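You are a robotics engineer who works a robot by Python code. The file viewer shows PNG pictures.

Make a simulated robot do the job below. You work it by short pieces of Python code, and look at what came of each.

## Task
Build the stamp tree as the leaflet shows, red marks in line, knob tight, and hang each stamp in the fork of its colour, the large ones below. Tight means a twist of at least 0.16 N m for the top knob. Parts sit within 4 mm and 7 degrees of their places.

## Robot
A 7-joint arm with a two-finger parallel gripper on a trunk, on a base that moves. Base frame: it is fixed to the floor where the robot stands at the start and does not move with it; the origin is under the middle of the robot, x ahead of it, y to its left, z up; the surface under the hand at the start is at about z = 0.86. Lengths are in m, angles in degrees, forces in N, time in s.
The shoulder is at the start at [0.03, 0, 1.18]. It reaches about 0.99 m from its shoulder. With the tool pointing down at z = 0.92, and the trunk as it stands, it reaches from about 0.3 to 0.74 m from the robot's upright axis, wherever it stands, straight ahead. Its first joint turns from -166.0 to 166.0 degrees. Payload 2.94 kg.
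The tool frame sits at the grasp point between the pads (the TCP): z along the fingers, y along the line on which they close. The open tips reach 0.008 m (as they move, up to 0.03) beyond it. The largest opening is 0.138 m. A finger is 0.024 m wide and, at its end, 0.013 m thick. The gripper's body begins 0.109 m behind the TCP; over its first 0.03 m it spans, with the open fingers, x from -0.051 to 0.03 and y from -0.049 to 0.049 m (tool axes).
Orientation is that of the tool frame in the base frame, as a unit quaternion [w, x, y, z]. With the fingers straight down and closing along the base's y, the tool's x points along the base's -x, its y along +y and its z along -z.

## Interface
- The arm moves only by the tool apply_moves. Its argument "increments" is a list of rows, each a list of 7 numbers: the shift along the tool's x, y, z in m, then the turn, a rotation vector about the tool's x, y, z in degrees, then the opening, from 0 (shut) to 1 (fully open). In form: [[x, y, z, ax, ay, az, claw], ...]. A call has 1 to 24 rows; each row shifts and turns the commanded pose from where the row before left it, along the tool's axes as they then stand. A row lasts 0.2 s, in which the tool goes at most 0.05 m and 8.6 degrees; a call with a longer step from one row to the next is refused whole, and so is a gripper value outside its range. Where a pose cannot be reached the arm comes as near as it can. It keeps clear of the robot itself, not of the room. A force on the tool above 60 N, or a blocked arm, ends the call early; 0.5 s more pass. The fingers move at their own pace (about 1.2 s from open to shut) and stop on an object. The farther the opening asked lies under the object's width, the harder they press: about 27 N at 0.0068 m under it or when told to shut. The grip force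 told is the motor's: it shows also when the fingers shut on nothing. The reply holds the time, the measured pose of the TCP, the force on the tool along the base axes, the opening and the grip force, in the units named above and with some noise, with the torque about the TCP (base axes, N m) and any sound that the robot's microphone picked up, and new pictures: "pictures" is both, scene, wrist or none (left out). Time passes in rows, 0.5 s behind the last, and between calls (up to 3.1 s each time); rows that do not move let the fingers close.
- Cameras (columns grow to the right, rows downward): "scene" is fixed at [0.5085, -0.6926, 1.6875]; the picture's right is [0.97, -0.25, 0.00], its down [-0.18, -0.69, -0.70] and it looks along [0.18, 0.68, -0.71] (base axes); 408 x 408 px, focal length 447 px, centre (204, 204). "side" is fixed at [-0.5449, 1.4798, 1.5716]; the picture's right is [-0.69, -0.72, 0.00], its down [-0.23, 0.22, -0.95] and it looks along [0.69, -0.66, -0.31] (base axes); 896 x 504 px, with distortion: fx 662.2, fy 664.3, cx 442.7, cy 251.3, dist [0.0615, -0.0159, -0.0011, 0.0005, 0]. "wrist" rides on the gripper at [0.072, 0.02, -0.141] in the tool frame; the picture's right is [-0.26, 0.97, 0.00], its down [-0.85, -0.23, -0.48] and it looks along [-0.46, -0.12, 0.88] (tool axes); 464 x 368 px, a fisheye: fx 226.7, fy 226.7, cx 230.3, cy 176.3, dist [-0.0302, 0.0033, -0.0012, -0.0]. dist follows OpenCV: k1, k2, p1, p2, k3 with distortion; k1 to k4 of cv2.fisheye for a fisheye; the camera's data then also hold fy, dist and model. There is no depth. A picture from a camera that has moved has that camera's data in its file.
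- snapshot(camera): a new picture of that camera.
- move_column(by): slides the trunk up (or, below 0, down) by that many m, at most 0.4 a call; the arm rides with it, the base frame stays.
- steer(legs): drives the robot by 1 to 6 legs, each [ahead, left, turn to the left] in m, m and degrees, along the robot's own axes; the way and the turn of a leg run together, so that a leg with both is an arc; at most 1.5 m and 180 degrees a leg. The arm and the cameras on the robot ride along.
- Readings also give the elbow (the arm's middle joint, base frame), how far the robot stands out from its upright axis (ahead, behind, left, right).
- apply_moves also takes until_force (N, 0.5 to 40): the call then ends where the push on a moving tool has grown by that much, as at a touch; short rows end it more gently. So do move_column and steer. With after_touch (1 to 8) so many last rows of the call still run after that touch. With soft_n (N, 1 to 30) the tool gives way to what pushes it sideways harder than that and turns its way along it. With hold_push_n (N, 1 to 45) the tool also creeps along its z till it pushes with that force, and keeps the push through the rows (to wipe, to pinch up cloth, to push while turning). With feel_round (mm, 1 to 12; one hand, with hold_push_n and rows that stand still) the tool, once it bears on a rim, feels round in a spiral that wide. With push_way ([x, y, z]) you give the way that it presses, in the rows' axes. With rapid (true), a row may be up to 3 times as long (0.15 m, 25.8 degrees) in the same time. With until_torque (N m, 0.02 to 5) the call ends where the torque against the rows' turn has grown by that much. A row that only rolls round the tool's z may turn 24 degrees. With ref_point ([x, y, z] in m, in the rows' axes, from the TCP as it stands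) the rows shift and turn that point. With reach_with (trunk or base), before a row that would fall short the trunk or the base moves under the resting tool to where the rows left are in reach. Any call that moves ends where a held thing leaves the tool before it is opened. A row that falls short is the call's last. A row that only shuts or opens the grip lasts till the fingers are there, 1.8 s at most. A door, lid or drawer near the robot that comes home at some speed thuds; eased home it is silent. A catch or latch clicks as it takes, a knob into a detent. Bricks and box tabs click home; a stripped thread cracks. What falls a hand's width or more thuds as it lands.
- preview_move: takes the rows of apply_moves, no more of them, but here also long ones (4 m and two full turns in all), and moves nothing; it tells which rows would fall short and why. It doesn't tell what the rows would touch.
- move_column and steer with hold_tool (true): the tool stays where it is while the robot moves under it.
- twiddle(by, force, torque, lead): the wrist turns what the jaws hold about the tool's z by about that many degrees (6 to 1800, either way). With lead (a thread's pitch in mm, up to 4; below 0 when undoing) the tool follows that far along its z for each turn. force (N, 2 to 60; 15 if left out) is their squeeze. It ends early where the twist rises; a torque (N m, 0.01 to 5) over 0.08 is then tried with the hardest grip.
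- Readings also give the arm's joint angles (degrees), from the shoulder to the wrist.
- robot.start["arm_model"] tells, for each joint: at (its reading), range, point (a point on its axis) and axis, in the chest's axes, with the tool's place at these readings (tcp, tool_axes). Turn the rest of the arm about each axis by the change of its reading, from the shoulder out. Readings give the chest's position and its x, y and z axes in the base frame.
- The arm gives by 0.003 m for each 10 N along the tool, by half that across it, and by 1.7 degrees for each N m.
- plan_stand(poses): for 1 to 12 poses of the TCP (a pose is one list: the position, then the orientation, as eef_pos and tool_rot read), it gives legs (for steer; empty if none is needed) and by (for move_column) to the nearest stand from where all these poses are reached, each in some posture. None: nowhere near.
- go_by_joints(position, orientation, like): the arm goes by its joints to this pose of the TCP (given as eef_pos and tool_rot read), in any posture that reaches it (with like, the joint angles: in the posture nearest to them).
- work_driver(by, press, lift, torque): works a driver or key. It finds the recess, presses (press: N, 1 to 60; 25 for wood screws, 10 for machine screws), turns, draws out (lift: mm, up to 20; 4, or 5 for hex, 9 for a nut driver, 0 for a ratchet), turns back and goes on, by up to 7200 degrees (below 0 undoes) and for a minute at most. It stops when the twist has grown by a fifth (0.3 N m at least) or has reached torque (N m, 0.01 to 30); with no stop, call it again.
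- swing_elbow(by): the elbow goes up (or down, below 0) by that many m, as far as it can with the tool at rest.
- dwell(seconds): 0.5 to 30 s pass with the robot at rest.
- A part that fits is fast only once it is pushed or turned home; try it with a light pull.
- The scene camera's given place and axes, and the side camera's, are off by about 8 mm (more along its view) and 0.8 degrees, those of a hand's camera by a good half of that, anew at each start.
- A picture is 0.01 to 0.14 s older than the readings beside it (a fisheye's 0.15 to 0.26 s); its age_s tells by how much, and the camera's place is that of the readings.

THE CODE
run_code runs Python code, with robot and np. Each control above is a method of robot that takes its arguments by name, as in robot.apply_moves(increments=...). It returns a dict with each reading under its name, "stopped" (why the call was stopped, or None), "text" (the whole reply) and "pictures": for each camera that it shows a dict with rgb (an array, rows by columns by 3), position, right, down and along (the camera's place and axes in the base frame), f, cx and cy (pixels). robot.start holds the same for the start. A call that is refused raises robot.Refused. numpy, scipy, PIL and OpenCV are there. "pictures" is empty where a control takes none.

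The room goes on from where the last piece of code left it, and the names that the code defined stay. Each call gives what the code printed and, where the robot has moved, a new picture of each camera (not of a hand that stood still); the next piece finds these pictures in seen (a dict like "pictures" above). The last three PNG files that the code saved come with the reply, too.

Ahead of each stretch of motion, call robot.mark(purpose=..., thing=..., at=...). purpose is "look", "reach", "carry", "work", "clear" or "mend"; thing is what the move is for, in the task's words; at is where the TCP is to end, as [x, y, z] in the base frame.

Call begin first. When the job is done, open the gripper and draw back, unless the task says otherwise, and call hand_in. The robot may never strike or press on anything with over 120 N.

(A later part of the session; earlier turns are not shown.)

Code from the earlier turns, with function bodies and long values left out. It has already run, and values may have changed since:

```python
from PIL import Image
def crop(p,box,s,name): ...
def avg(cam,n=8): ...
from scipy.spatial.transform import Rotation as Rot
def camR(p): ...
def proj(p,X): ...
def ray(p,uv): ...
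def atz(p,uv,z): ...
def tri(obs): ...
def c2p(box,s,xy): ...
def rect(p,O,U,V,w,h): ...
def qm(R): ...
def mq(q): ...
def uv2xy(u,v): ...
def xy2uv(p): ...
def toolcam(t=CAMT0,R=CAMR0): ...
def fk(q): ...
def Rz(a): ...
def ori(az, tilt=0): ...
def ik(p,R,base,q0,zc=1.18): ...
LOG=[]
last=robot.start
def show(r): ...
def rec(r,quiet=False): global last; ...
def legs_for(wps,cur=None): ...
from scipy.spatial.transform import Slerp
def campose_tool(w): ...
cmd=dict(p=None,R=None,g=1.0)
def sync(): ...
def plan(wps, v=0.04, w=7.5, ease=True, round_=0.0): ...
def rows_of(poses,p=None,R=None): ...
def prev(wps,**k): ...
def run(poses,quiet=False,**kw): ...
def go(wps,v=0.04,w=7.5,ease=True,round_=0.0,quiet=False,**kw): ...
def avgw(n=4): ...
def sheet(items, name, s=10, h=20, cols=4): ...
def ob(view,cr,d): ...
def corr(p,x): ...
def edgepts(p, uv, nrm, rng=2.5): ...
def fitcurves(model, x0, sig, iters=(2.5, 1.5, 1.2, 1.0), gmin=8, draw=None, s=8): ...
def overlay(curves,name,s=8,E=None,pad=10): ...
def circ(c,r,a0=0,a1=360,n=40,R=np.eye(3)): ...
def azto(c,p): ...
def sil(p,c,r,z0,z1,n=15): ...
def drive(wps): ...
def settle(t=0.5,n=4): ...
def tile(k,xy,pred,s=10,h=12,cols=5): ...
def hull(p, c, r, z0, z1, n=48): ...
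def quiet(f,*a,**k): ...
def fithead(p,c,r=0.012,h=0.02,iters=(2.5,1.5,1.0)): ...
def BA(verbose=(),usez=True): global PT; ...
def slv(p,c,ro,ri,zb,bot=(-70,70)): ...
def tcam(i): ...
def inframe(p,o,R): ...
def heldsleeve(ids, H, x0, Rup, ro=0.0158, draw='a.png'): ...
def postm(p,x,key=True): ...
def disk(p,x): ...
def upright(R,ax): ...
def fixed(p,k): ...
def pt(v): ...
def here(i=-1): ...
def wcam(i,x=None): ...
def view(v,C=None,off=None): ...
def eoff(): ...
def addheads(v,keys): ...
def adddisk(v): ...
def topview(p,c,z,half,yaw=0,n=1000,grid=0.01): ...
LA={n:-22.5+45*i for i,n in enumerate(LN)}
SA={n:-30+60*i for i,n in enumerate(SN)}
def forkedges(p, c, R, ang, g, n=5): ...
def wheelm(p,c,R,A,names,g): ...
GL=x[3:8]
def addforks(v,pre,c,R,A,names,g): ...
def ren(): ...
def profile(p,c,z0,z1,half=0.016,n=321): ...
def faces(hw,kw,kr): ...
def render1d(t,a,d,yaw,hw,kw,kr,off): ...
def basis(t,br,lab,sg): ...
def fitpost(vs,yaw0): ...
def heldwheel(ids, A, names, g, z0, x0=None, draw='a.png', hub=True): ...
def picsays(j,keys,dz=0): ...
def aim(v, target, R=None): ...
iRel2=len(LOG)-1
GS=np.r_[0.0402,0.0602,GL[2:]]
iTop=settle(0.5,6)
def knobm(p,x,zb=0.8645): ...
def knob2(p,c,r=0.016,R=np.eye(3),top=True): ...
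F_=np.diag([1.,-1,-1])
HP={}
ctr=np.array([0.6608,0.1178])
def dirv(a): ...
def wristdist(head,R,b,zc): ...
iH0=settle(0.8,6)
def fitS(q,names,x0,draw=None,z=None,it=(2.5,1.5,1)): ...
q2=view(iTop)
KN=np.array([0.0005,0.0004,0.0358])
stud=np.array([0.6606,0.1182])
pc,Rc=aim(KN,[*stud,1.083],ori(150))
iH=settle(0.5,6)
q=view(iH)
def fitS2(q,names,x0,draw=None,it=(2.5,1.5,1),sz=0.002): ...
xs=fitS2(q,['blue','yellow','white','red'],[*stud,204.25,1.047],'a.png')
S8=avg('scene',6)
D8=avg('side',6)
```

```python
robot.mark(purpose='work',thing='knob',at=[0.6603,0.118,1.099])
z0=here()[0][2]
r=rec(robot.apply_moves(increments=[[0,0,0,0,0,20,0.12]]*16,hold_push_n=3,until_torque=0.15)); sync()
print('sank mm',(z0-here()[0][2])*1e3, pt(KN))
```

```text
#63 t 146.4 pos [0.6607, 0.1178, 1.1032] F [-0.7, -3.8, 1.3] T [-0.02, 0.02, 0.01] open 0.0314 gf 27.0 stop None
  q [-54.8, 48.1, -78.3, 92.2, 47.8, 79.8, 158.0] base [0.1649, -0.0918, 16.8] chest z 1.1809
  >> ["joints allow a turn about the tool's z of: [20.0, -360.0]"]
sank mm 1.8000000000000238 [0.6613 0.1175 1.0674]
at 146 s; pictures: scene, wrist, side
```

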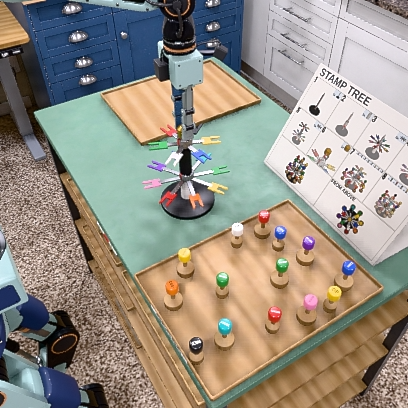

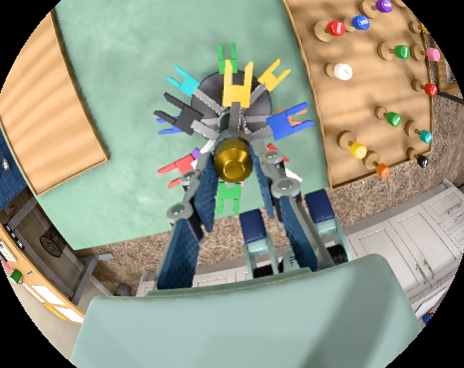

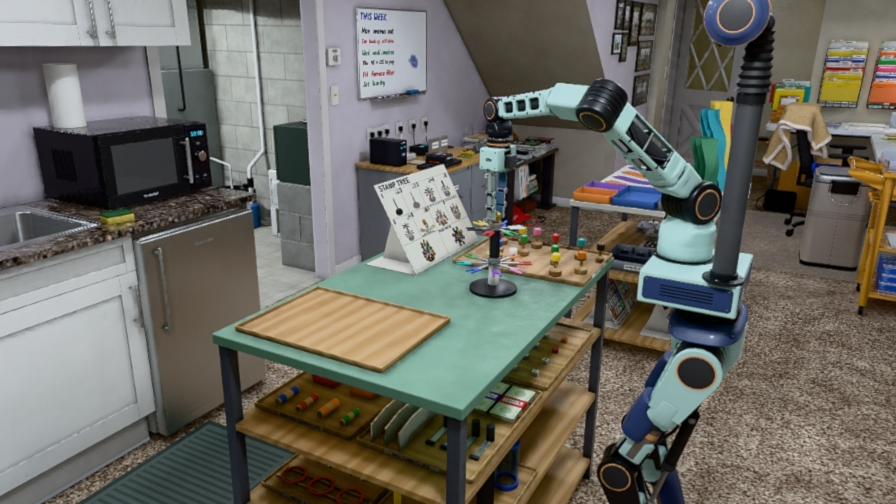

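```python
robot.mark(purpose='work',thing='knob',at=[0.6605,0.1178,1.099])
r=rec(robot.twiddle(by=1100,force=15,torque=0.24,lead=2)); sync()
print(r['text']); print(pt(KN))
```

```text
#64 t 211.5 pos [0.6602, 0.1183, 1.0977] F [-0.2, 0.3, 0.2] T [0.02, 0.0, 0.02] open 0.0482 gf 0.0 stop None
  q [-44.2, 32.9, -53.0, 92.5, 27.3, 68.6, 172.8] base [0.1648, -0.0918, 16.8] chest z 1.181
  >> ['mean force: [-0.09, 0.29, -0.07]', 'fingers rolled: 1080.0', 'strokes: 7']
t: 211.5
eef_pos: [0.6602, 0.1183, 1.0977]
tool_rot: [0.003, 0.997, 0.082, 0.001]
ft_force: [-0.2, 0.3, 0.2]
mean force: [-0.09, 0.29, -0.07]
ft_torque: [0.02, 0.0, 0.02]
opening: 0.0482
grasp_force: 0.0
joint angles: [-44.2, 32.9, -53.0, 92.5, 27.3, 68.6, 172.8]
elbow: [0.3213, 0.0933, 1.4703]
trunk travel left (down, up): [-0.4, 0.054]
robot x, y, heading: [0.1648, -0.0918, 16.8]
stands out: [0.626, 0.283, 0.283, 0.283]
chest position: [0.1673, -0.0886, 1.181]
chest axes: [[0.9573, 0.2893, 0.0], [-0.2893, 0.9573, 0.0], [0.0, 0.0, 1.0]]
fingers rolled: 1080.0
strokes: 7
[0.6608 0.1178 1.0619]
at 212 s; pictures: scene, wrist, side
```

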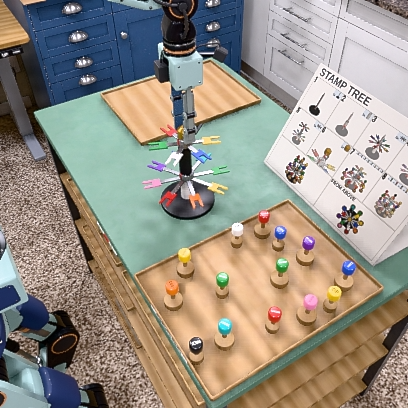

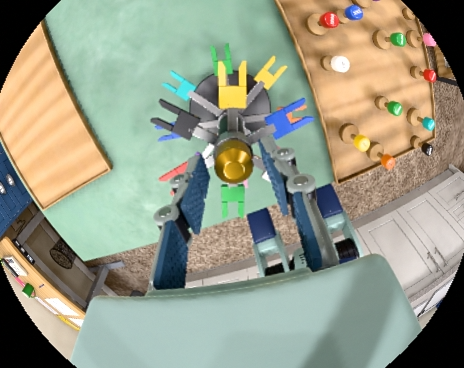

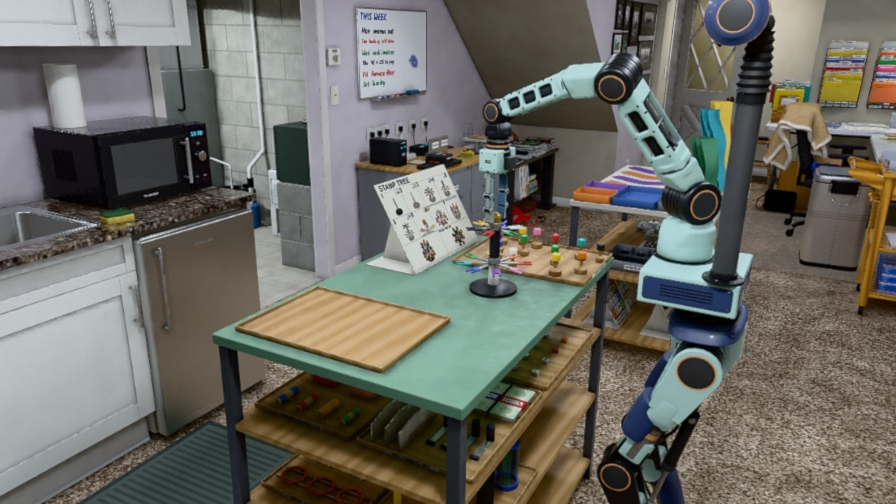

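```python
avgw(6); i=len(LOG)-1; q=view(i)
xs=fitS2(q,['blue','yellow','black','green'],[*stud,204.25,1.047])
for j in (61,62,63,i):
    x=fitcurves(lambda x: knob2(tcam(j),[0.0004+x[0],x[1],x[2]],0.0156,F_),[0,0.0003,0.0357],[.0005,.002,.003],iters=(2,1.2,1),draw='c.png' if j==i else None,s=12); print(j,here(j)[0][2]-x[2])
S9=avg('scene',8); D9=avg('side',8)
def side2(ims,box,s,name):
    Image.fromarray(np.hstack([np.array(Image.fromarray(p['rgb']).crop(box).resize(((box[2]-box[0])*s,(box[3]-box[1])*s),Image.BICUBIC)) for p in ims])).save(name)
side2([D8,D9],(480,200,512,240),20,'a.png'); side2([S8,S9],(170,115,205,155),18,'b.png')
```

```text
fit [  0.6602   0.1178 204.435    1.0454] med px 0.2
fit [0.0001 0.0002 0.0357] med px 0.28
61 1.0839062638854526
fit [0.0001 0.0001 0.0355] med px 0.32
62 1.0695138766190821
fit [0.0002 0.0005 0.0355] med px 0.25
63 1.0677028307898353
fit [0.     0.0003 0.0346] med px 0.34
64 1.0631447588419707
at 212 s; pictures: c.png, a.png, b.png
```

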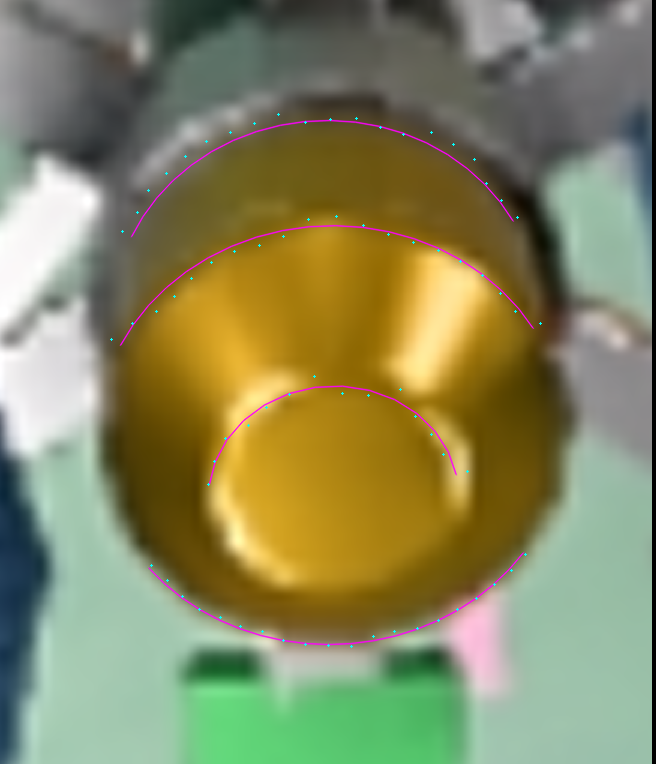

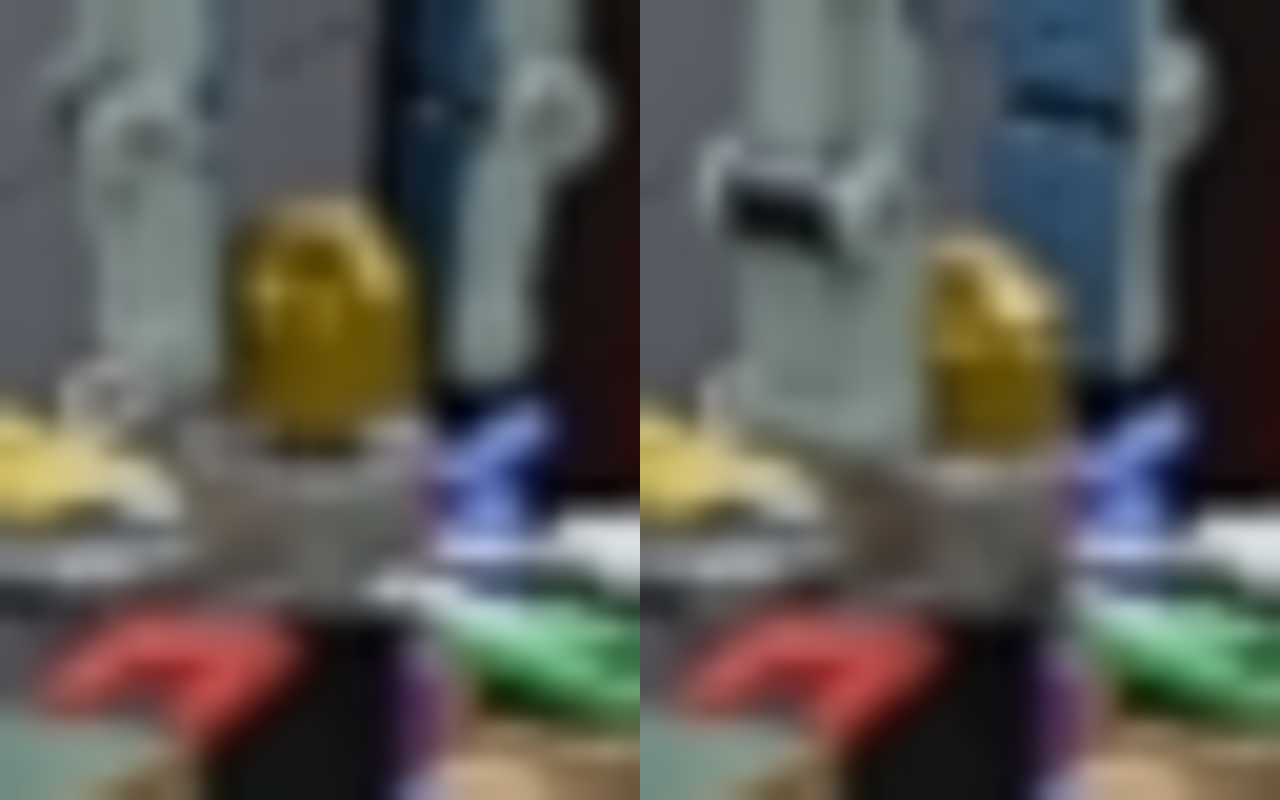

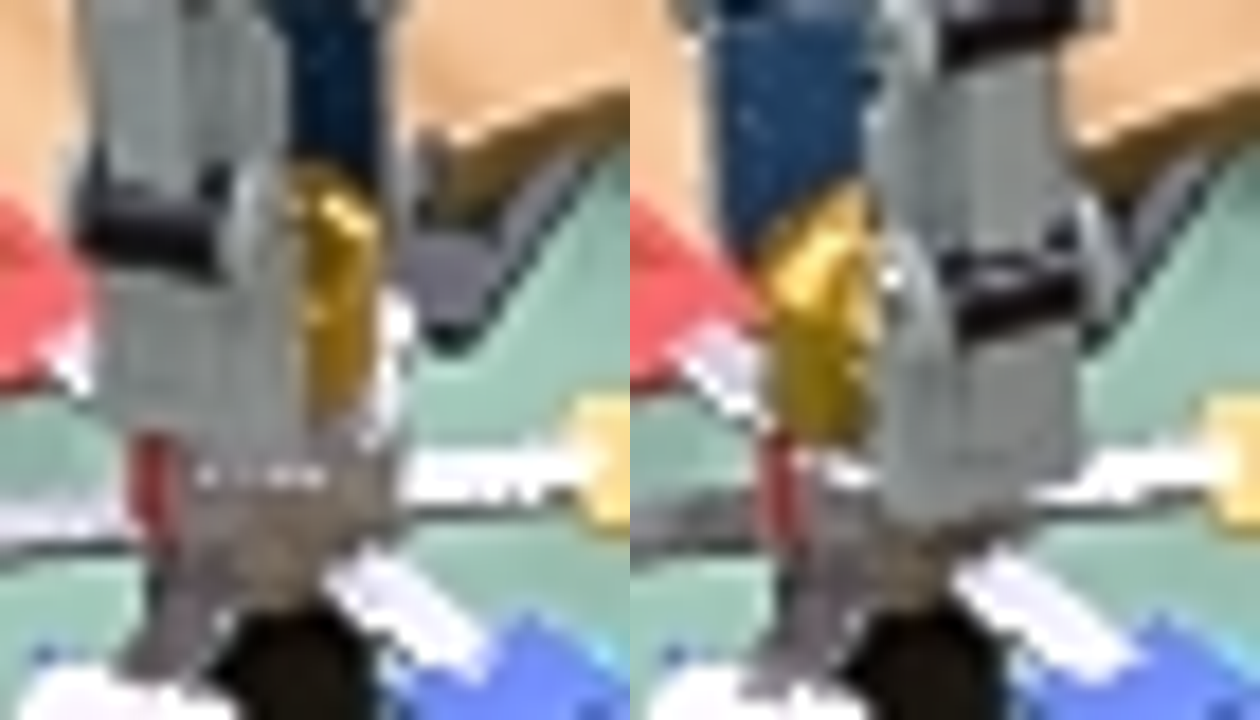

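```python
robot.mark(purpose='work',thing='knob',at=[0.6605,0.1178,1.097])
r=rec(robot.twiddle(by=720,force=15,torque=0.24,lead=1.0)); sync()
print(r['text'])
```

```text
#65 t 230.0 pos [0.6596, 0.1185, 1.0986] F [-1.1, 0.3, 0.1] T [0.02, 0.0, 0.01] open 0.0479 gf 0.1 stop the twist at the wrist rose to the torque asked for
  q [-21.3, 24.3, -19.4, 93.1, 8.5, 63.6, 37.9] base [0.1648, -0.0918, 16.8] chest z 1.181
  >> ['mean force: [-0.46, 0.12, 0.14]', 'fingers rolled: 21.0', 'strokes: 2', 'stopped: the twist at the wrist rose to the torque asked for']
t: 230.0
eef_pos: [0.6596, 0.1185, 1.0986]
tool_rot: [0.005, 0.185, 0.983, 0.0]
ft_force: [-1.1, 0.3, 0.1]
mean force: [-0.46, 0.12, 0.14]
ft_torque: [0.02, 0.0, 0.01]
opening: 0.0479
grasp_force: 0.1
joint angles: [-21.3, 24.3, -19.4, 93.1, 8.5, 63.6, 37.9]
elbow: [0.344, 0.0191, 1.4954]
trunk travel left (down, up): [-0.4, 0.054]
robot x, y, heading: [0.1648, -0.0918, 16.8]
stands out: [0.584, 0.283, 0.283, 0.283]
chest position: [0.1673, -0.0886, 1.181]
chest axes: [[0.9573, 0.2893, 0.0], [-0.2893, 0.9573, 0.0], [0.0, 0.0, 1.0]]
fingers rolled: 21.0
strokes: 2
stopped: the twist at the wrist rose to the torque asked for
at 230 s; pictures: scene, wrist, side
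```

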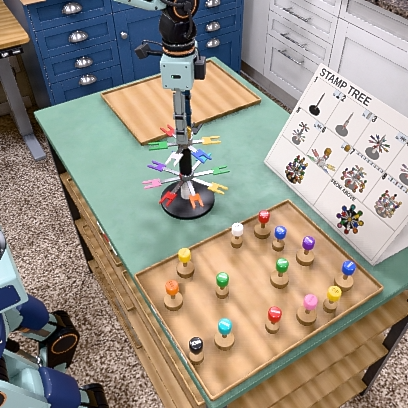

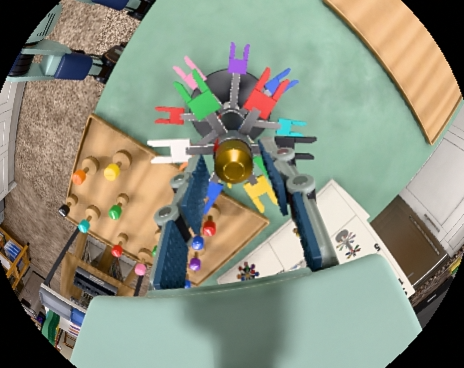

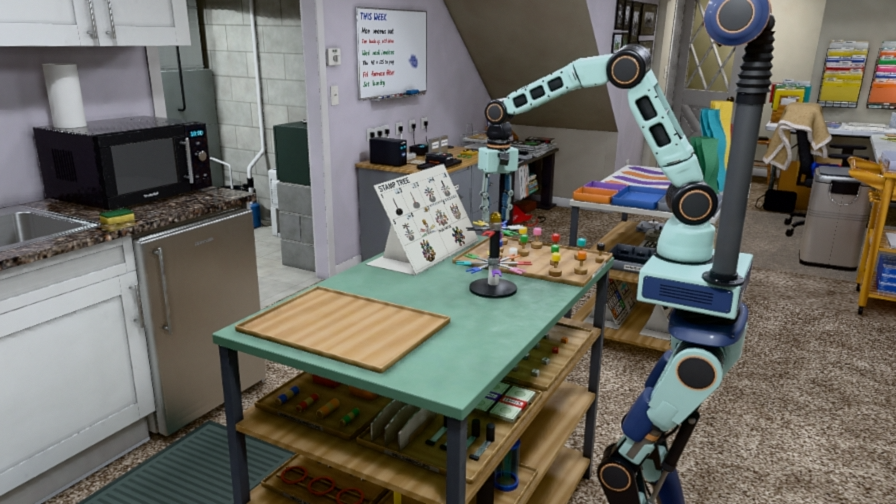

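```python
avgw(6); i=len(LOG)-1; q=view(i); iT=i
xs=fitS2(q,['green','red','white'],[*stud,204.25,1.047],'a.png')
def fitL(q,names,x0,draw=None,it=(2.5,1.5,1),sz=0.002,sy=2):
    return fitcurves(lambda x: wheelm(q,np.array([x[0],x[1],x[3]]),Rz(x[2]),LA,names,GL),x0,[.003,.003,sy,sz],iters=it,draw=draw,s=6)
xl=fitL(q,['purple','red','cyan'],[*stud,204.25,0.942])
def stampm(p,c,x,z0=0.8645):
    rh,hb,ht,rn,rf,ft=x; c=np.array([c[0],c[1],0]); a=azto(c,p)
    return hull(p,c,rh,z0+hb,z0+ht)+sil(p,c,rn,z0+ft+0.006,z0+hb-0.008,6)+[(p,circ([c[0],c[1],z0],rf,a-70,a+70,14)),(p,circ([c[0],c[1],z0+ft],rf,a-70,a+70,14))]
q14=view(14); q35=view(iRel2)
xa=fitcurves(lambda x: stampm(q14,x[:2],x[2:]),[*HP['Lyellow'][:2],0.012,0.049,0.069,0.0045,0.020,0.014],[.003,.002,.001,.002,.002,.001,.002,.002],iters=(2,1.5,1))
xb_=fitcurves(lambda x: stampm(q14,x[:2],x[2:]),[*HP['Swhite'][:2],0.012,0.043,0.063,0.0045,0.013,0.014],[.002,.002,.001,.002,.002,.001,.002,.002],iters=(2,1.5,1))
overlay(stampm(q14,xa[:2],xa[2:])+stampm(q14,xb_[:2],xb_[2:]),'b.png',s=10)
```

```text
fit [  0.6603   0.1189 204.5765   1.0466] med px 0.28
fit [  0.6603   0.1181 204.3288   0.9411] med px 0.2
fit [ 0.6047 -0.1035  0.0123  0.0483  0.068   0.0047  0.0188  0.0156] med px 0.15
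fit [ 0.7369 -0.0578  0.0128  0.0423  0.062   0.0045  0.0125  0.0154] med px 0.15
at 230 s; pictures: a.png, b.png
```

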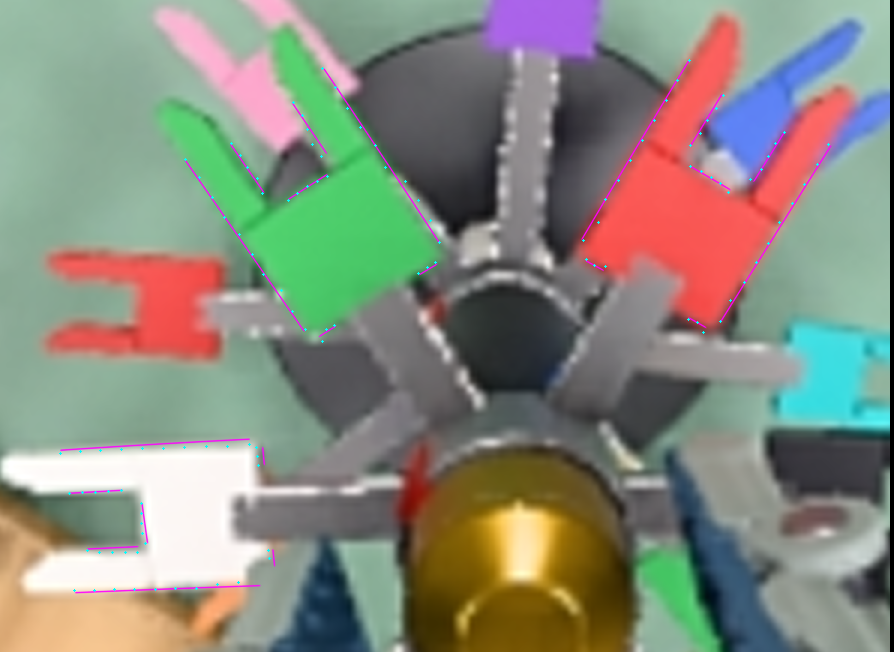

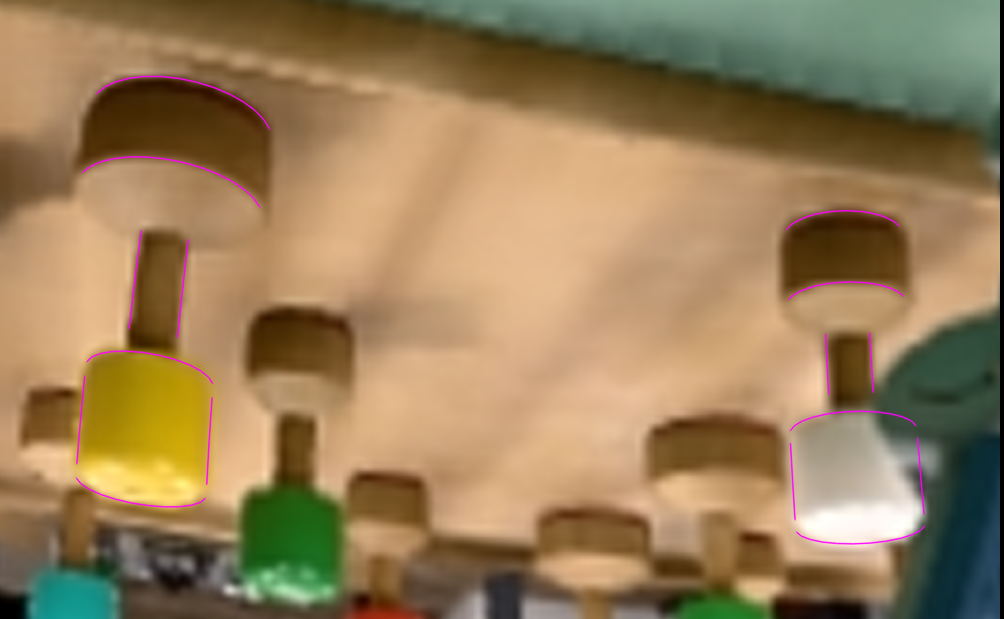

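```python
ctr=np.array([0.6604,0.1182]); yawW=204.35; ZL=0.9423; ZS=1.0468
RAD={'L':0.092,'S':0.066}; ZF={'L':ZL,'S':ZS}
def fang(k): return yawW+(LA if k[0]=='L' else SA)[k[1:]]
def place(k,r=None,dz=0.0,dth=0.0,c=None):
    c=np.r_[ctr,0] if c is None else c
    return c+dirv(fang(k)+dth)*(RAD[k[0]] if r is None else r)+[0,0,ZF[k[0]]+0.0105+dz]
WHERE={k:HP[k].copy() for k in HP}; HUNG=set()
def stampcyl(k,h):
    L=0.0585 if k[0]=='L' else 0.0525; rf=0.019 if k[0]=='L' else 0.013
    return [(h[0],h[1],0.0123,h[2]-0.0105,h[2]+0.0105),(h[0],h[1],0.0045,h[2]-L+0.016,h[2]-0.01),(h[0],h[1],rf,h[2]-L,h[2]-L+0.017),(h[0],h[1],rf*0.6,h[2]-L,h[2]-L+0.021)]
def obstacles(skip=()):
    C=[(*ctr,0.07,0.86,0.872),(*ctr,0.016,0.87,1.084),(*ctr,0.010,1.08,1.092),(*ctr,0.0185,ZL-0.004,ZL+0.016),(*ctr,0.0185,ZS-0.004,ZS+0.016)]; N=['foot','col','knob','hubL','hubS']
    for k,h in WHERE.items():
        if k not in skip: C+=stampcyl(k,h); N+=[k]*4
    B=[];NB=[]
    for s_,A,g in (('L',LA,GL),('S',SA,GS)):
        for n,a in A.items():
            z=ZF[s_]
            for r0,r1,t0,t1 in ((0,g[0],-0.005,0.005),(g[0],g[1],-0.012,0.012),(g[1],g[1]+0.023,0.006,0.012),(g[1],g[1]+0.023,-0.012,-0.006)):
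                B.append((yawW+a,(r0+r1)/2,(t0+t1)/2,z-0.002,(r1-r0)/2,(t1-t0)/2,0.002)); NB.append('fork'+s_+n)
    return np.array(C),np.array(B),N+NB
def sdf(X,ob_):
    C,B,N=ob_
    dr=np.hypot(X[:,None,0]-C[:,0],X[:,None,1]-C[:,1])-C[:,2]; dz=np.abs(X[:,None,2]-(C[:,3]+C[:,4])/2)-(C[:,4]-C[:,3])/2
    d1=np.hypot(np.maximum(dr,0),np.maximum(dz,0))+np.minimum(np.maximum(dr,dz),0)
    a=np.radians(B[:,0]); x=X[:,None,0]-ctr[0]; y=X[:,None,1]-ctr[1]
    e=np.stack([np.abs(x*np.cos(a)+y*np.sin(a)-B[:,1])-B[:,4],np.abs(-x*np.sin(a)+y*np.cos(a)-B[:,2])-B[:,5],np.abs(X[:,None,2]-B[:,3])-B[:,6]],-1)
    d2=np.linalg.norm(np.maximum(e,0),axis=-1)+np.minimum(e.max(-1),0)
    return np.hstack([d1,d2])
def handboxes(w):
    o=[]
    for s_ in (1,-1):
        for x,y0,y1,z0,z1 in ((0.012,w/2,w/2+0.014,-0.003,0.031),(0.017,w/2+0.002,w/2+0.022,-0.016,0.004),(0.013,w/2,w/2+0.02,-0.045,-0.003),(0.018,w/2+0.004,w/2+0.028,-0.064,-0.04),(0.015,min(w/2+0.004,0.025),max(0.049,w/2+0.024),-0.109,-0.06)):
            o.append((-x,x,min(s_*y0,s_*y1),max(s_*y0,s_*y1),z0,z1))
    return o+[(-0.051,0.03,-0.049,0.049,-0.2,-0.109),(-0.075,-0.05,-0.03,0.03,-0.2,-0.135)]
def boxpts(b,st=0.008):
    g=[np.linspace(b[2*i],b[2*i+1],max(2,int((b[2*i+1]-b[2*i])/st)+1)) for i in range(3)]
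    X=np.stack(np.meshgrid(*g,indexing='ij'),-1).reshape(-1,3)
    return X[sum((np.isclose(X[:,i],b[2*i])|np.isclose(X[:,i],b[2*i+1])) for i in range(3))>0]
_hp={}
def handpts(w):
    w=round(w,3)
    if w not in _hp:
        bs=handboxes(w); _hp[w]=np.vstack([boxpts(b) for b in bs[:-2]]+[boxpts(b,0.018) for b in bs[-2:]+[(0.055,0.115,-0.01,0.045,-0.19,-0.13)]])
    return _hp[w]
ZG=0.025
def stamppts(k): return np.vstack([circ([0,0,z],r,n=12) for _,_,r,z0,z1 in stampcyl(k,np.zeros(3)) for z in np.linspace(z0,z1,4)])
lfO=PT['lBL']; lfU=PT['lBR']-lfO; lfV=PT['lTL']-lfO; lfN=np.cross(lfU,lfV); lfN/=np.linalg.norm(lfN); lfN*=-np.sign(lfN[0])
def clearance(poses,held=None,skip=(),p0=None,R0_=None,skipfork=False):
    ob_=obstacles(tuple(skip)+((held,) if held else ())); p=cmd['p'] if p0 is None else p0; R=cmd['R'] if R0_ is None else R0_; out={}; b=np.array(last['robot x, y, heading']); sh=np.r_[np.array(last['chest position'])[:2]+0.03*dirv(b[2])[:2],last['chest position'][2]]; wd=[]
    for j,(p2,R2,g) in enumerate(poses):
        for t in (0.5,1.0):
            pp=p+(p2-p)*t; RR=R@Rot.from_rotvec(Rot.from_matrix(R.T@R2).as_rotvec()*t).as_matrix()
            X=handpts(0.024 if held else g*0.138)@RR.T+pp
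            if held: X=np.vstack([X,stamppts(held)+pp+RR[:,2]*ZG])
            d=sdf(X,ob_).min(0)
            for n,v in zip(ob_[2],d):
                if v<out.get(n,(9,))[0]: out[n]=(round(float(v),4),j)
            m_=(X[:,2]<1.135)&((X-lfO)@lfU>-0.01)
            if m_.any():
                v=((X[m_]-lfO)@lfN).min()
                if v<out.get('leaflet',(9,))[0]: out['leaflet']=(round(float(v),4),j)
        wd.append(np.linalg.norm(p2-R2[:,2]*0.272-sh)); p,R=p2,R2
    return sorted(out.items(),key=lambda t:t[1][0])[:4],'wrist %.3f..%.3f'%(min(wd),max(wd)),len(poses)
def tcp(h,R): return np.array(h)-R[:,2]*ZG
def pol(r,th,z): return np.r_[ctr,z]+dirv(th)*r
for k in HP:
    if k[0]!='L': continue
    t=-12 if k[1:] in ('cyan','green','yellow','orange') else 12; o=[]
    for az in range(-90,91,15):
        R=ori(az,t); c=clearance([(tcp(HP[k],R),R,0.32)],skip=(k,),p0=tcp(HP[k],R),R0_=R); o.append('%d:%.0f/%s'%(az,c[0][0][1][0]*1e3,c[1][-3:]))
    print(k,t,round(fang(k)%360),' '.join(o))
```

```text
Lred 12 227 -90:21/620 -75:19/604 -60:12/588 -45:4/574 -30:5/563 -15:6/555 0:5/552 15:6/553 30:7/559 45:5/569 60:9/582 75:16/597 90:18/613
Lblue 12 92 -90:26/737 -75:21/722 -60:22/708 -45:21/697 -30:17/689 -15:17/686 0:24/687 15:33/692 30:40/702 45:43/715 60:36/730 75:29/746 90:20/762
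Lpurple 12 137 -90:21/679 -75:30/663 -60:33/649 -45:29/636 -30:28/627 -15:27/622 0:18/621 15:14/625 30:16/633 45:19/645 60:17/659 75:19/675 90:26/691
Lgreen -12 2 -90:34/625 -75:32/639 -60:33/652 -45:28/662 -30:28/669 -15:34/672 0:38/672 15:38/667 30:44/660 45:47/648 60:42/635 75:32/620 90:27/604
Lyellow -12 317 -90:41/420 -75:30/435 -60:25/449 -45:26/460 -30:30/468 -15:30/472 0:33/473 15:40/470 30:44/464 45:47/455 60:46/442 75:46/428 90:47/412
Lorange -12 272 -90:48/402 -75:40/416 -60:33/428 -45:30/436 -30:30/442 -15:26/443 0:25/442 15:30/436 30:40/428 45:49/416 60:46/402 75:48/387 90:41/371
Lcyan -12 47 -90:13/523 -75:15/536 -60:14/546 -45:14/552 -30:20/555 -15:28/555 0:35/550 15:42/543 30:38/532 45:32/518 60:22/503 75:15/487 90:13/471
Lpink 12 182 -90:8/639 -75:8/623 -60:6/610 -45:10/601 -30:18/595 -15:26/593 0:32/597 15:34/604 30:28/615 45:21/629 60:12/645 75:7/661 90:8/676
at 230 s; pictures: none, as the robot has not moved
```

```python
def plan2(wps,v=0.044,w=8.0,round_=0.03,acc=0.5,dec=0.3):
    P_=[cmd['p']];Rs=[cmd['R']];G=[cmd['g']]
    for p,R,g in wps:
        P_.append(P_[-1] if p is None else np.array(p,float)); Rs.append(Rs[-1] if R is None else R); G.append(G[-1] if g is None else g)
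    P_=np.array(P_); s=[0]
    for i in range(1,len(P_)):
        s.append(s[-1]+max(np.linalg.norm(P_[i]-P_[i-1])/v, np.degrees(Rot.from_matrix(Rs[i-1].T@Rs[i]).magnitude())/w,0.05))
    s=np.array(s); n=800; ss=np.linspace(0,s[-1],n)
    Pd=np.stack([np.interp(ss,s,P_[:,k]) for k in range(3)],1)
    k=min(max(1,int(round_/v/(s[-1]/(n-1)))),350)
    ext=np.r_[2*Pd[0]-Pd[k:0:-1],Pd,2*Pd[-1]-Pd[-2:-k-2:-1]]; ker=np.ones(2*k+1)/(2*k+1)
    Pd=np.stack([np.convolve(ext[:,j],ker,'valid') for j in range(3)],1)
    sm=(ss[1:]+ss[:-1])/2; sp=np.minimum(1,np.minimum(np.sqrt(2*acc*sm+0.05),np.sqrt(2*dec*(s[-1]-sm)+0.005)))
    tt=np.r_[0,np.cumsum(np.diff(ss)/sp)]; N=int(np.ceil(tt[-1])); t=np.interp(np.arange(1,N+1)/N*tt[-1],tt,ss); t=np.minimum(t,s[-1])
    sl=Slerp(s,Rot.from_matrix(Rs))
    return [(np.array([np.interp(x,ss,Pd[:,k]) for k in range(3)]),sl(x).as_matrix(),float(np.interp(x,s,G))) for x in t]
GO=0.32
def plan_reach(k,R,pre):
    pg=tcp(HP[k],R)
    return plan2(pre+[(pg-R[:,2]*0.055,R,GO),(pg,R,GO)],round_=0.025)
def check(poses,**k):
    print(clearance(poses,**k)); 
    ps=poses if len(poses)<=24 else [poses[i] for i in np.linspace(0,len(poses)-1,24).round().astype(int)]
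    t=robot.preview_move(increments=rows_of(ps))['text']; print(t); return t=='every row is in reach'
def headm(p,c,r=0.0122,h=0.020,top=True,sides=True):
    c=np.array(c); a=azto(c,p); out=[(p,circ(c+[0,0,-h/2],r,a-55,a+55,14)),(p,circ(c+[0,0,h/2],r-0.0003,a+120,a+240,16))]
    if sides: out+=[(p,circ(c+[0,0,h/2],r-0.0003,a+95,a+120,4)),(p,circ(c+[0,0,h/2],r-0.0003,a+240,a+265,4))]+sil(p,c,r,c[2]-0.008,c[2]+0.007,6)
    return out
def seehead(k,draw='a.png',sides=True,c0=None,i=-1):
    q=view(len(LOG)-1 if i==-1 else i); c0=HP[k] if c0 is None else c0
    x=np.array(c0)
    x=quiet(fitcurves,lambda x: headm(q,x,sides=sides),c0,[.004,.004,.0004],iters=(3.5,2,1.2,1),gmin=5,draw=draw,s=12)
    return x
def reach(k,poses):
    robot.mark(purpose='reach',thing=('large ' if k[0]=='L' else 'small ')+k[1:]+' stamp',at=[float(x) for x in poses[-1][0]])
    run(poses+[poses[-1]]); avgw(4)
    h=seehead(k); p,R=here(); print('head seen',h,'vs map mm',((h-HP[k])*1e3).round(1),'in tool mm',(R.T@(h-p)*1e3).round(1)); return h
sync(); cmd['g']=0.347; p0_=cmd['p'].copy()
k='Lcyan'; Rp=ori(10,-12)
poses=plan_reach(k,Rp,[(p0_+[0,0,0.05],None,None),([0.655,0.0,1.125],ori(-12,-3),GO)])
ok=check(poses,skip=(k,))
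```

```text
([('col', (0.0082, 0)), ('knob', (0.0121, 1)), ('hubS', (0.0155, 0)), ('forkSwhite', (0.0303, 0))], 'wrist 0.519..0.557', 15)
every row is in reach
at 230 s; pictures: scene, wrist, side
```

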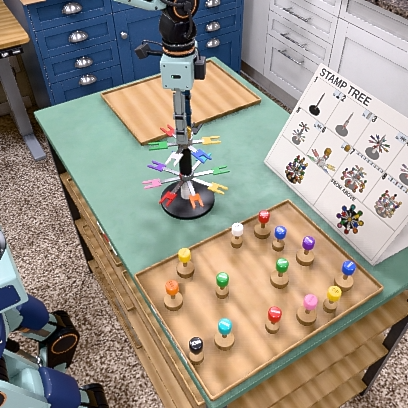

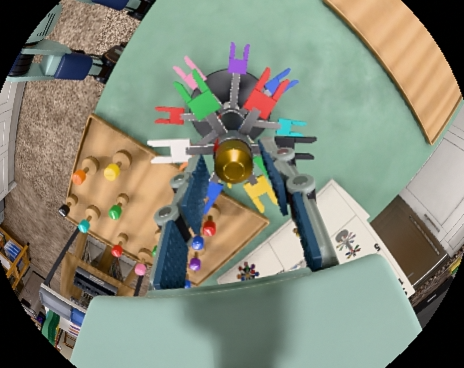

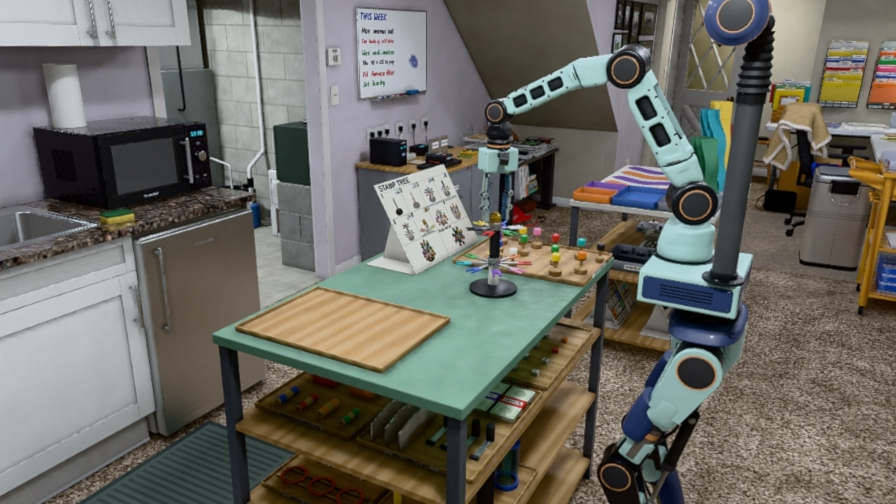

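```python
robot.mark(purpose='clear',thing='knob',at=[0.66,0.118,1.15])
poses=plan_reach(k,Rp,[(p0_+[0,0,0.066],None,None),([0.655,0.0,1.135],ori(-12,-3),GO)])
print(clearance(poses,skip=(k,)),[p[0]-p0_ for p in poses[:3]])
h=reach(k,poses)
```

```text
([('col', (0.0082, 0)), ('knob', (0.0142, 0)), ('hubS', (0.016, 0)), ('forkSwhite', (0.0308, 0))], 'wrist 0.521..0.557', 15) [array([-0.    , -0.    ,  0.0203]), array([-0.0001, -0.0035,  0.0556]), array([-0.0014, -0.0362,  0.057 ])]
#66 t 233.7 pos [0.646, -0.2895, 0.9493] F [0.0, 0.8, -0.8] T [0.01, 0.02, 0.03] open 0.0436 gf 0.0 stop None
  q [23.4, 43.2, -21.4, 91.4, 9.3, 58.0, -39.4] base [0.1648, -0.0918, 16.8] chest z 1.1813
  >> ["joints allow a turn about the tool's z of: [250.0, -180.0]"]
  cam-derived [ 0.646  -0.2895  0.9493] err mm [-1.1 -0.6  1.1] deg [ 0.13 -0.01  0.02]
head seen [ 0.641  -0.2883  0.9238] vs map mm [-1.   1.5 -0. ] in tool mm [-0.7  2.  26. ]
at 234 s; pictures: scene, wrist, side, a.png
```

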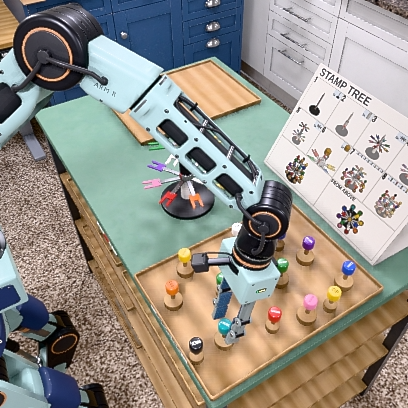

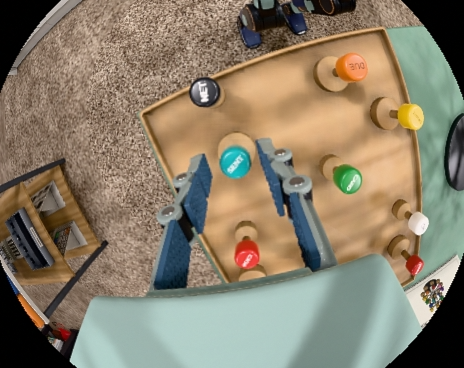

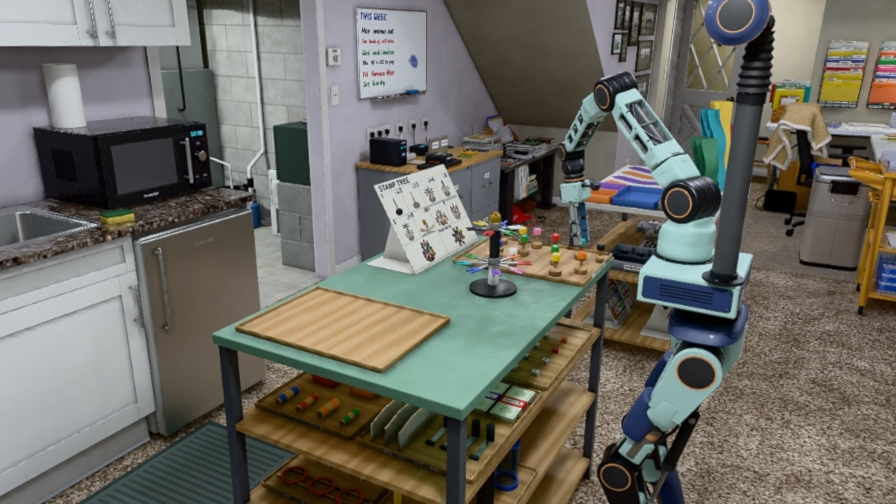

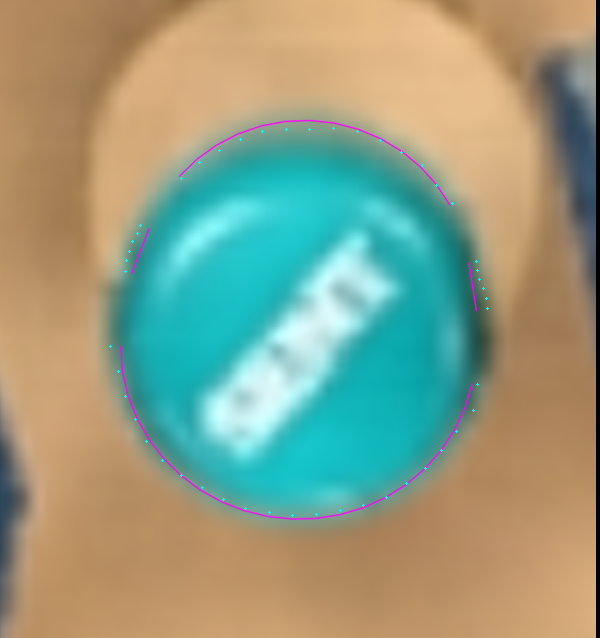

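```python
def headm(p,c,r=0.0128,h=0.016,top=True,sides=True):
    c=np.array(c); a=azto(c,p); out=[(p,circ(c+[0,0,-h/2],r,a-55,a+55,14)),(p,circ(c+[0,0,h/2],r,a+120,a+240,16))]
    if sides: out+=[(p,circ(c+[0,0,h/2],r,a+95,a+120,4)),(p,circ(c+[0,0,h/2],r,a+240,a+265,4))]+sil(p,c,r,c[2]-0.007,c[2]+0.007,6)
    return out
IH={}
def grip(k,h):
    p,R=here(); e=R.T@(h-p)-[0,0.0004,ZG]
    if abs(e[0])<0.002: e[0]=0
    if abs(e[2])<0.0015: e[2]=0
    if abs(e[1])<0.0007: e[1]=0
    c0=cmd['p']+R@e*0.75
    run(([(c0,cmd['R'],0.29)] if np.any(e) else [])+[(c0,cmd['R'],0.05)]); avgw(4)
    p,R=here(); h2=seehead(k,draw='b.png',sides=False,c0=np.r_[(p+R@[0,0.0004,ZG])[:2],h[2]])
    IH.update(k=k,v=R.T@(h2-p),up=R.T[:,2].copy()); print('in hand mm',(IH['v']*1e3).round(1))
grip(k,h)
def R_place(k,az,tilt): return upright(ori(az,tilt),IH['up'])
def plan_carry(k,R,mid,lift=0.085,rp=None,dz=0.0075):
    rp=RAD[k[0]]+0.031 if rp is None else rp
    return plan2([(cmd['p']+[0,0,lift],None,None)]+[(tcp(h_,R_),R_,None) for h_,R_ in mid]+[(place(k,rp,dz)-R@IH['v'],R,None)],round_=0.025)
sync(); a=fang(k)-360; Rq=R_place(k,a,-12)
poses=plan_carry(k,Rq,[(pol(0.16,-40,1.02),ori(-5,-12)),(pol(0.135,-5,1.015),ori(10,-12)),(pol(0.128,24,0.995),ori(30,-12)),(pol(0.126,33,0.966),ori(40,-12))])
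ok=check(poses,held=k)
```

```text
#67 t 234.4 pos [0.6465, -0.288, 0.9483] F [0.5, -0.4, 0.4] T [-0.01, 0.0, 0.01] open 0.0256 gf 27.0 stop None
  q [23.3, 43.3, -21.3, 91.5, 9.3, 57.8, -39.3] base [0.1648, -0.0918, 16.8] chest z 1.1813
  >> ["joints allow a turn about the tool's z of: [250.0, -180.0]"]
  cam-derived [ 0.6465 -0.288   0.9483] err mm [-0.4 -0.3  0.1] deg [ 0.02 -0.02  0.03]
in hand mm [-4.3  0.3 34.1]
([('forkLgreen', (0.002, 14)), ('forkLcyan', (0.0059, 18)), ('Sgreen', (0.0253, 4)), ('forkLyellow', (0.0275, 11))], 'wrist 0.546..0.701', 19)
every row is in reach
at 234 s; pictures: scene, wrist, side, b.png
```

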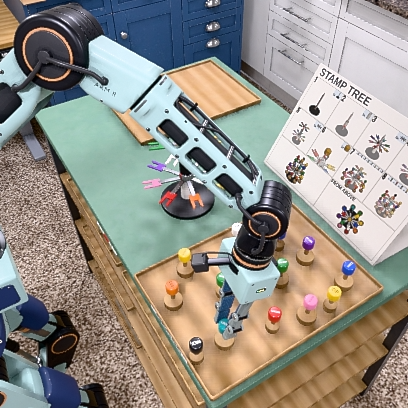

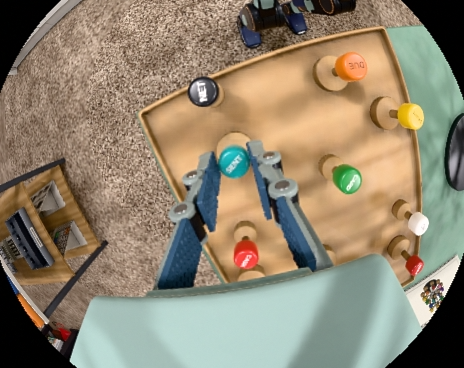

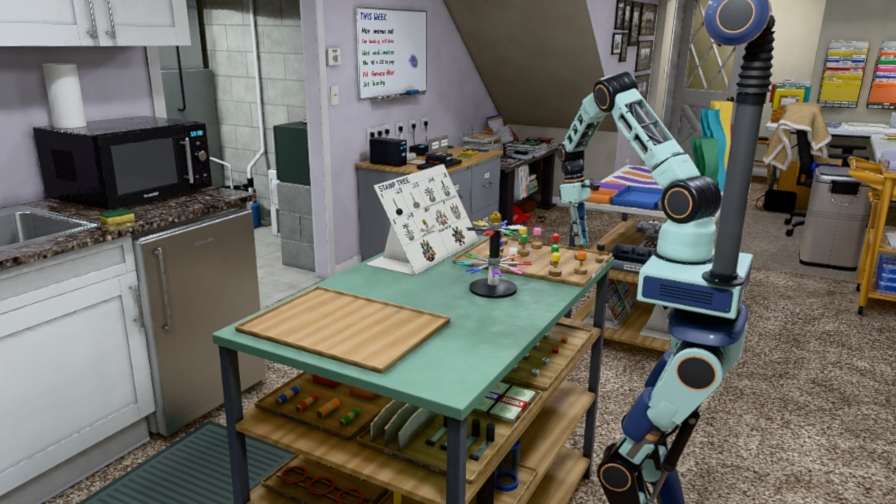

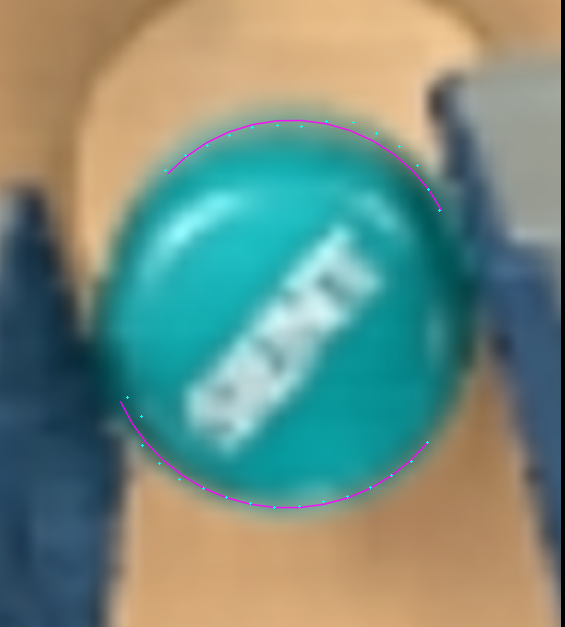

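```python
def seehead(k,draw='a.png',sides=True,c0=None,i=-1):
    q=view(len(LOG)-1 if i==-1 else i); c0=HP[k] if c0 is None else c0
    x=quiet(fitcurves,lambda x: headm(q,[x[0],x[1],c0[2]],x[2],sides=sides),[c0[0],c0[1],0.0125],[.004,.004,.0005],iters=(3.5,2,1.2,1),gmin=5,draw=draw,s=12)
    return np.r_[x[:2],c0[2]]
p,R=here(); h2=seehead(k,draw='b.png',sides=False,c0=np.r_[(p+R@[0,0.0004,ZG])[:2],h[2]]); IH['v']=R.T@(h2-p); print(IH)
Rq=R_place(k,a,-12)
poses=plan_carry(k,Rq,[(pol(0.16,-40,1.025),ori(-5,-12)),(pol(0.135,-5,1.025),ori(10,-12)),(pol(0.132,20,1.012),ori(28,-12)),(pol(0.131,29,0.968),ori(38,-12))],lift=0.095)
ok=check(poses,held=k)
for p_,R_,g in poses: hh=p_+R_@IH['v']; print(round(np.hypot(*(hh[:2]-ctr)),3),round(np.degrees(np.arctan2(*(hh[:2]-ctr)[::-1]))),round(hh[2],3),end=' | ')
```

```text
{'k': 'Lcyan', 'v': array([-0.    ,  0.0012,  0.0251]), 'up': array([ 0.2076,  0.0003, -0.9782])}
([('forkLcyan', (0.0083, 18)), ('forkLgreen', (0.0144, 14)), ('forkSyellow', (0.0307, 12)), ('Sblack', (0.0313, 0))], 'wrist 0.546..0.707', 19)
every row is in reach
0.406 -93 0.944 | 0.406 -93 0.983 | 0.397 -92 1.016 | 0.36 -90 1.02 | 0.322 -86 1.02 | 0.285 -82 1.021 | 0.25 -77 1.022 | 0.218 -70 1.023 | 0.19 -61 1.024 | 0.168 -49 1.024 | 0.151 -35 1.025 | 0.137 -19 1.025 | 0.133 -3 1.023 | 0.13 8 1.018 | 0.131 19 1.01 | 0.131 27 0.982 | 0.127 36 0.966 | 0.124 43 0.962 | 0.123 47 0.96 |
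at 234 s; pictures: scene, wrist, side, b.png
```

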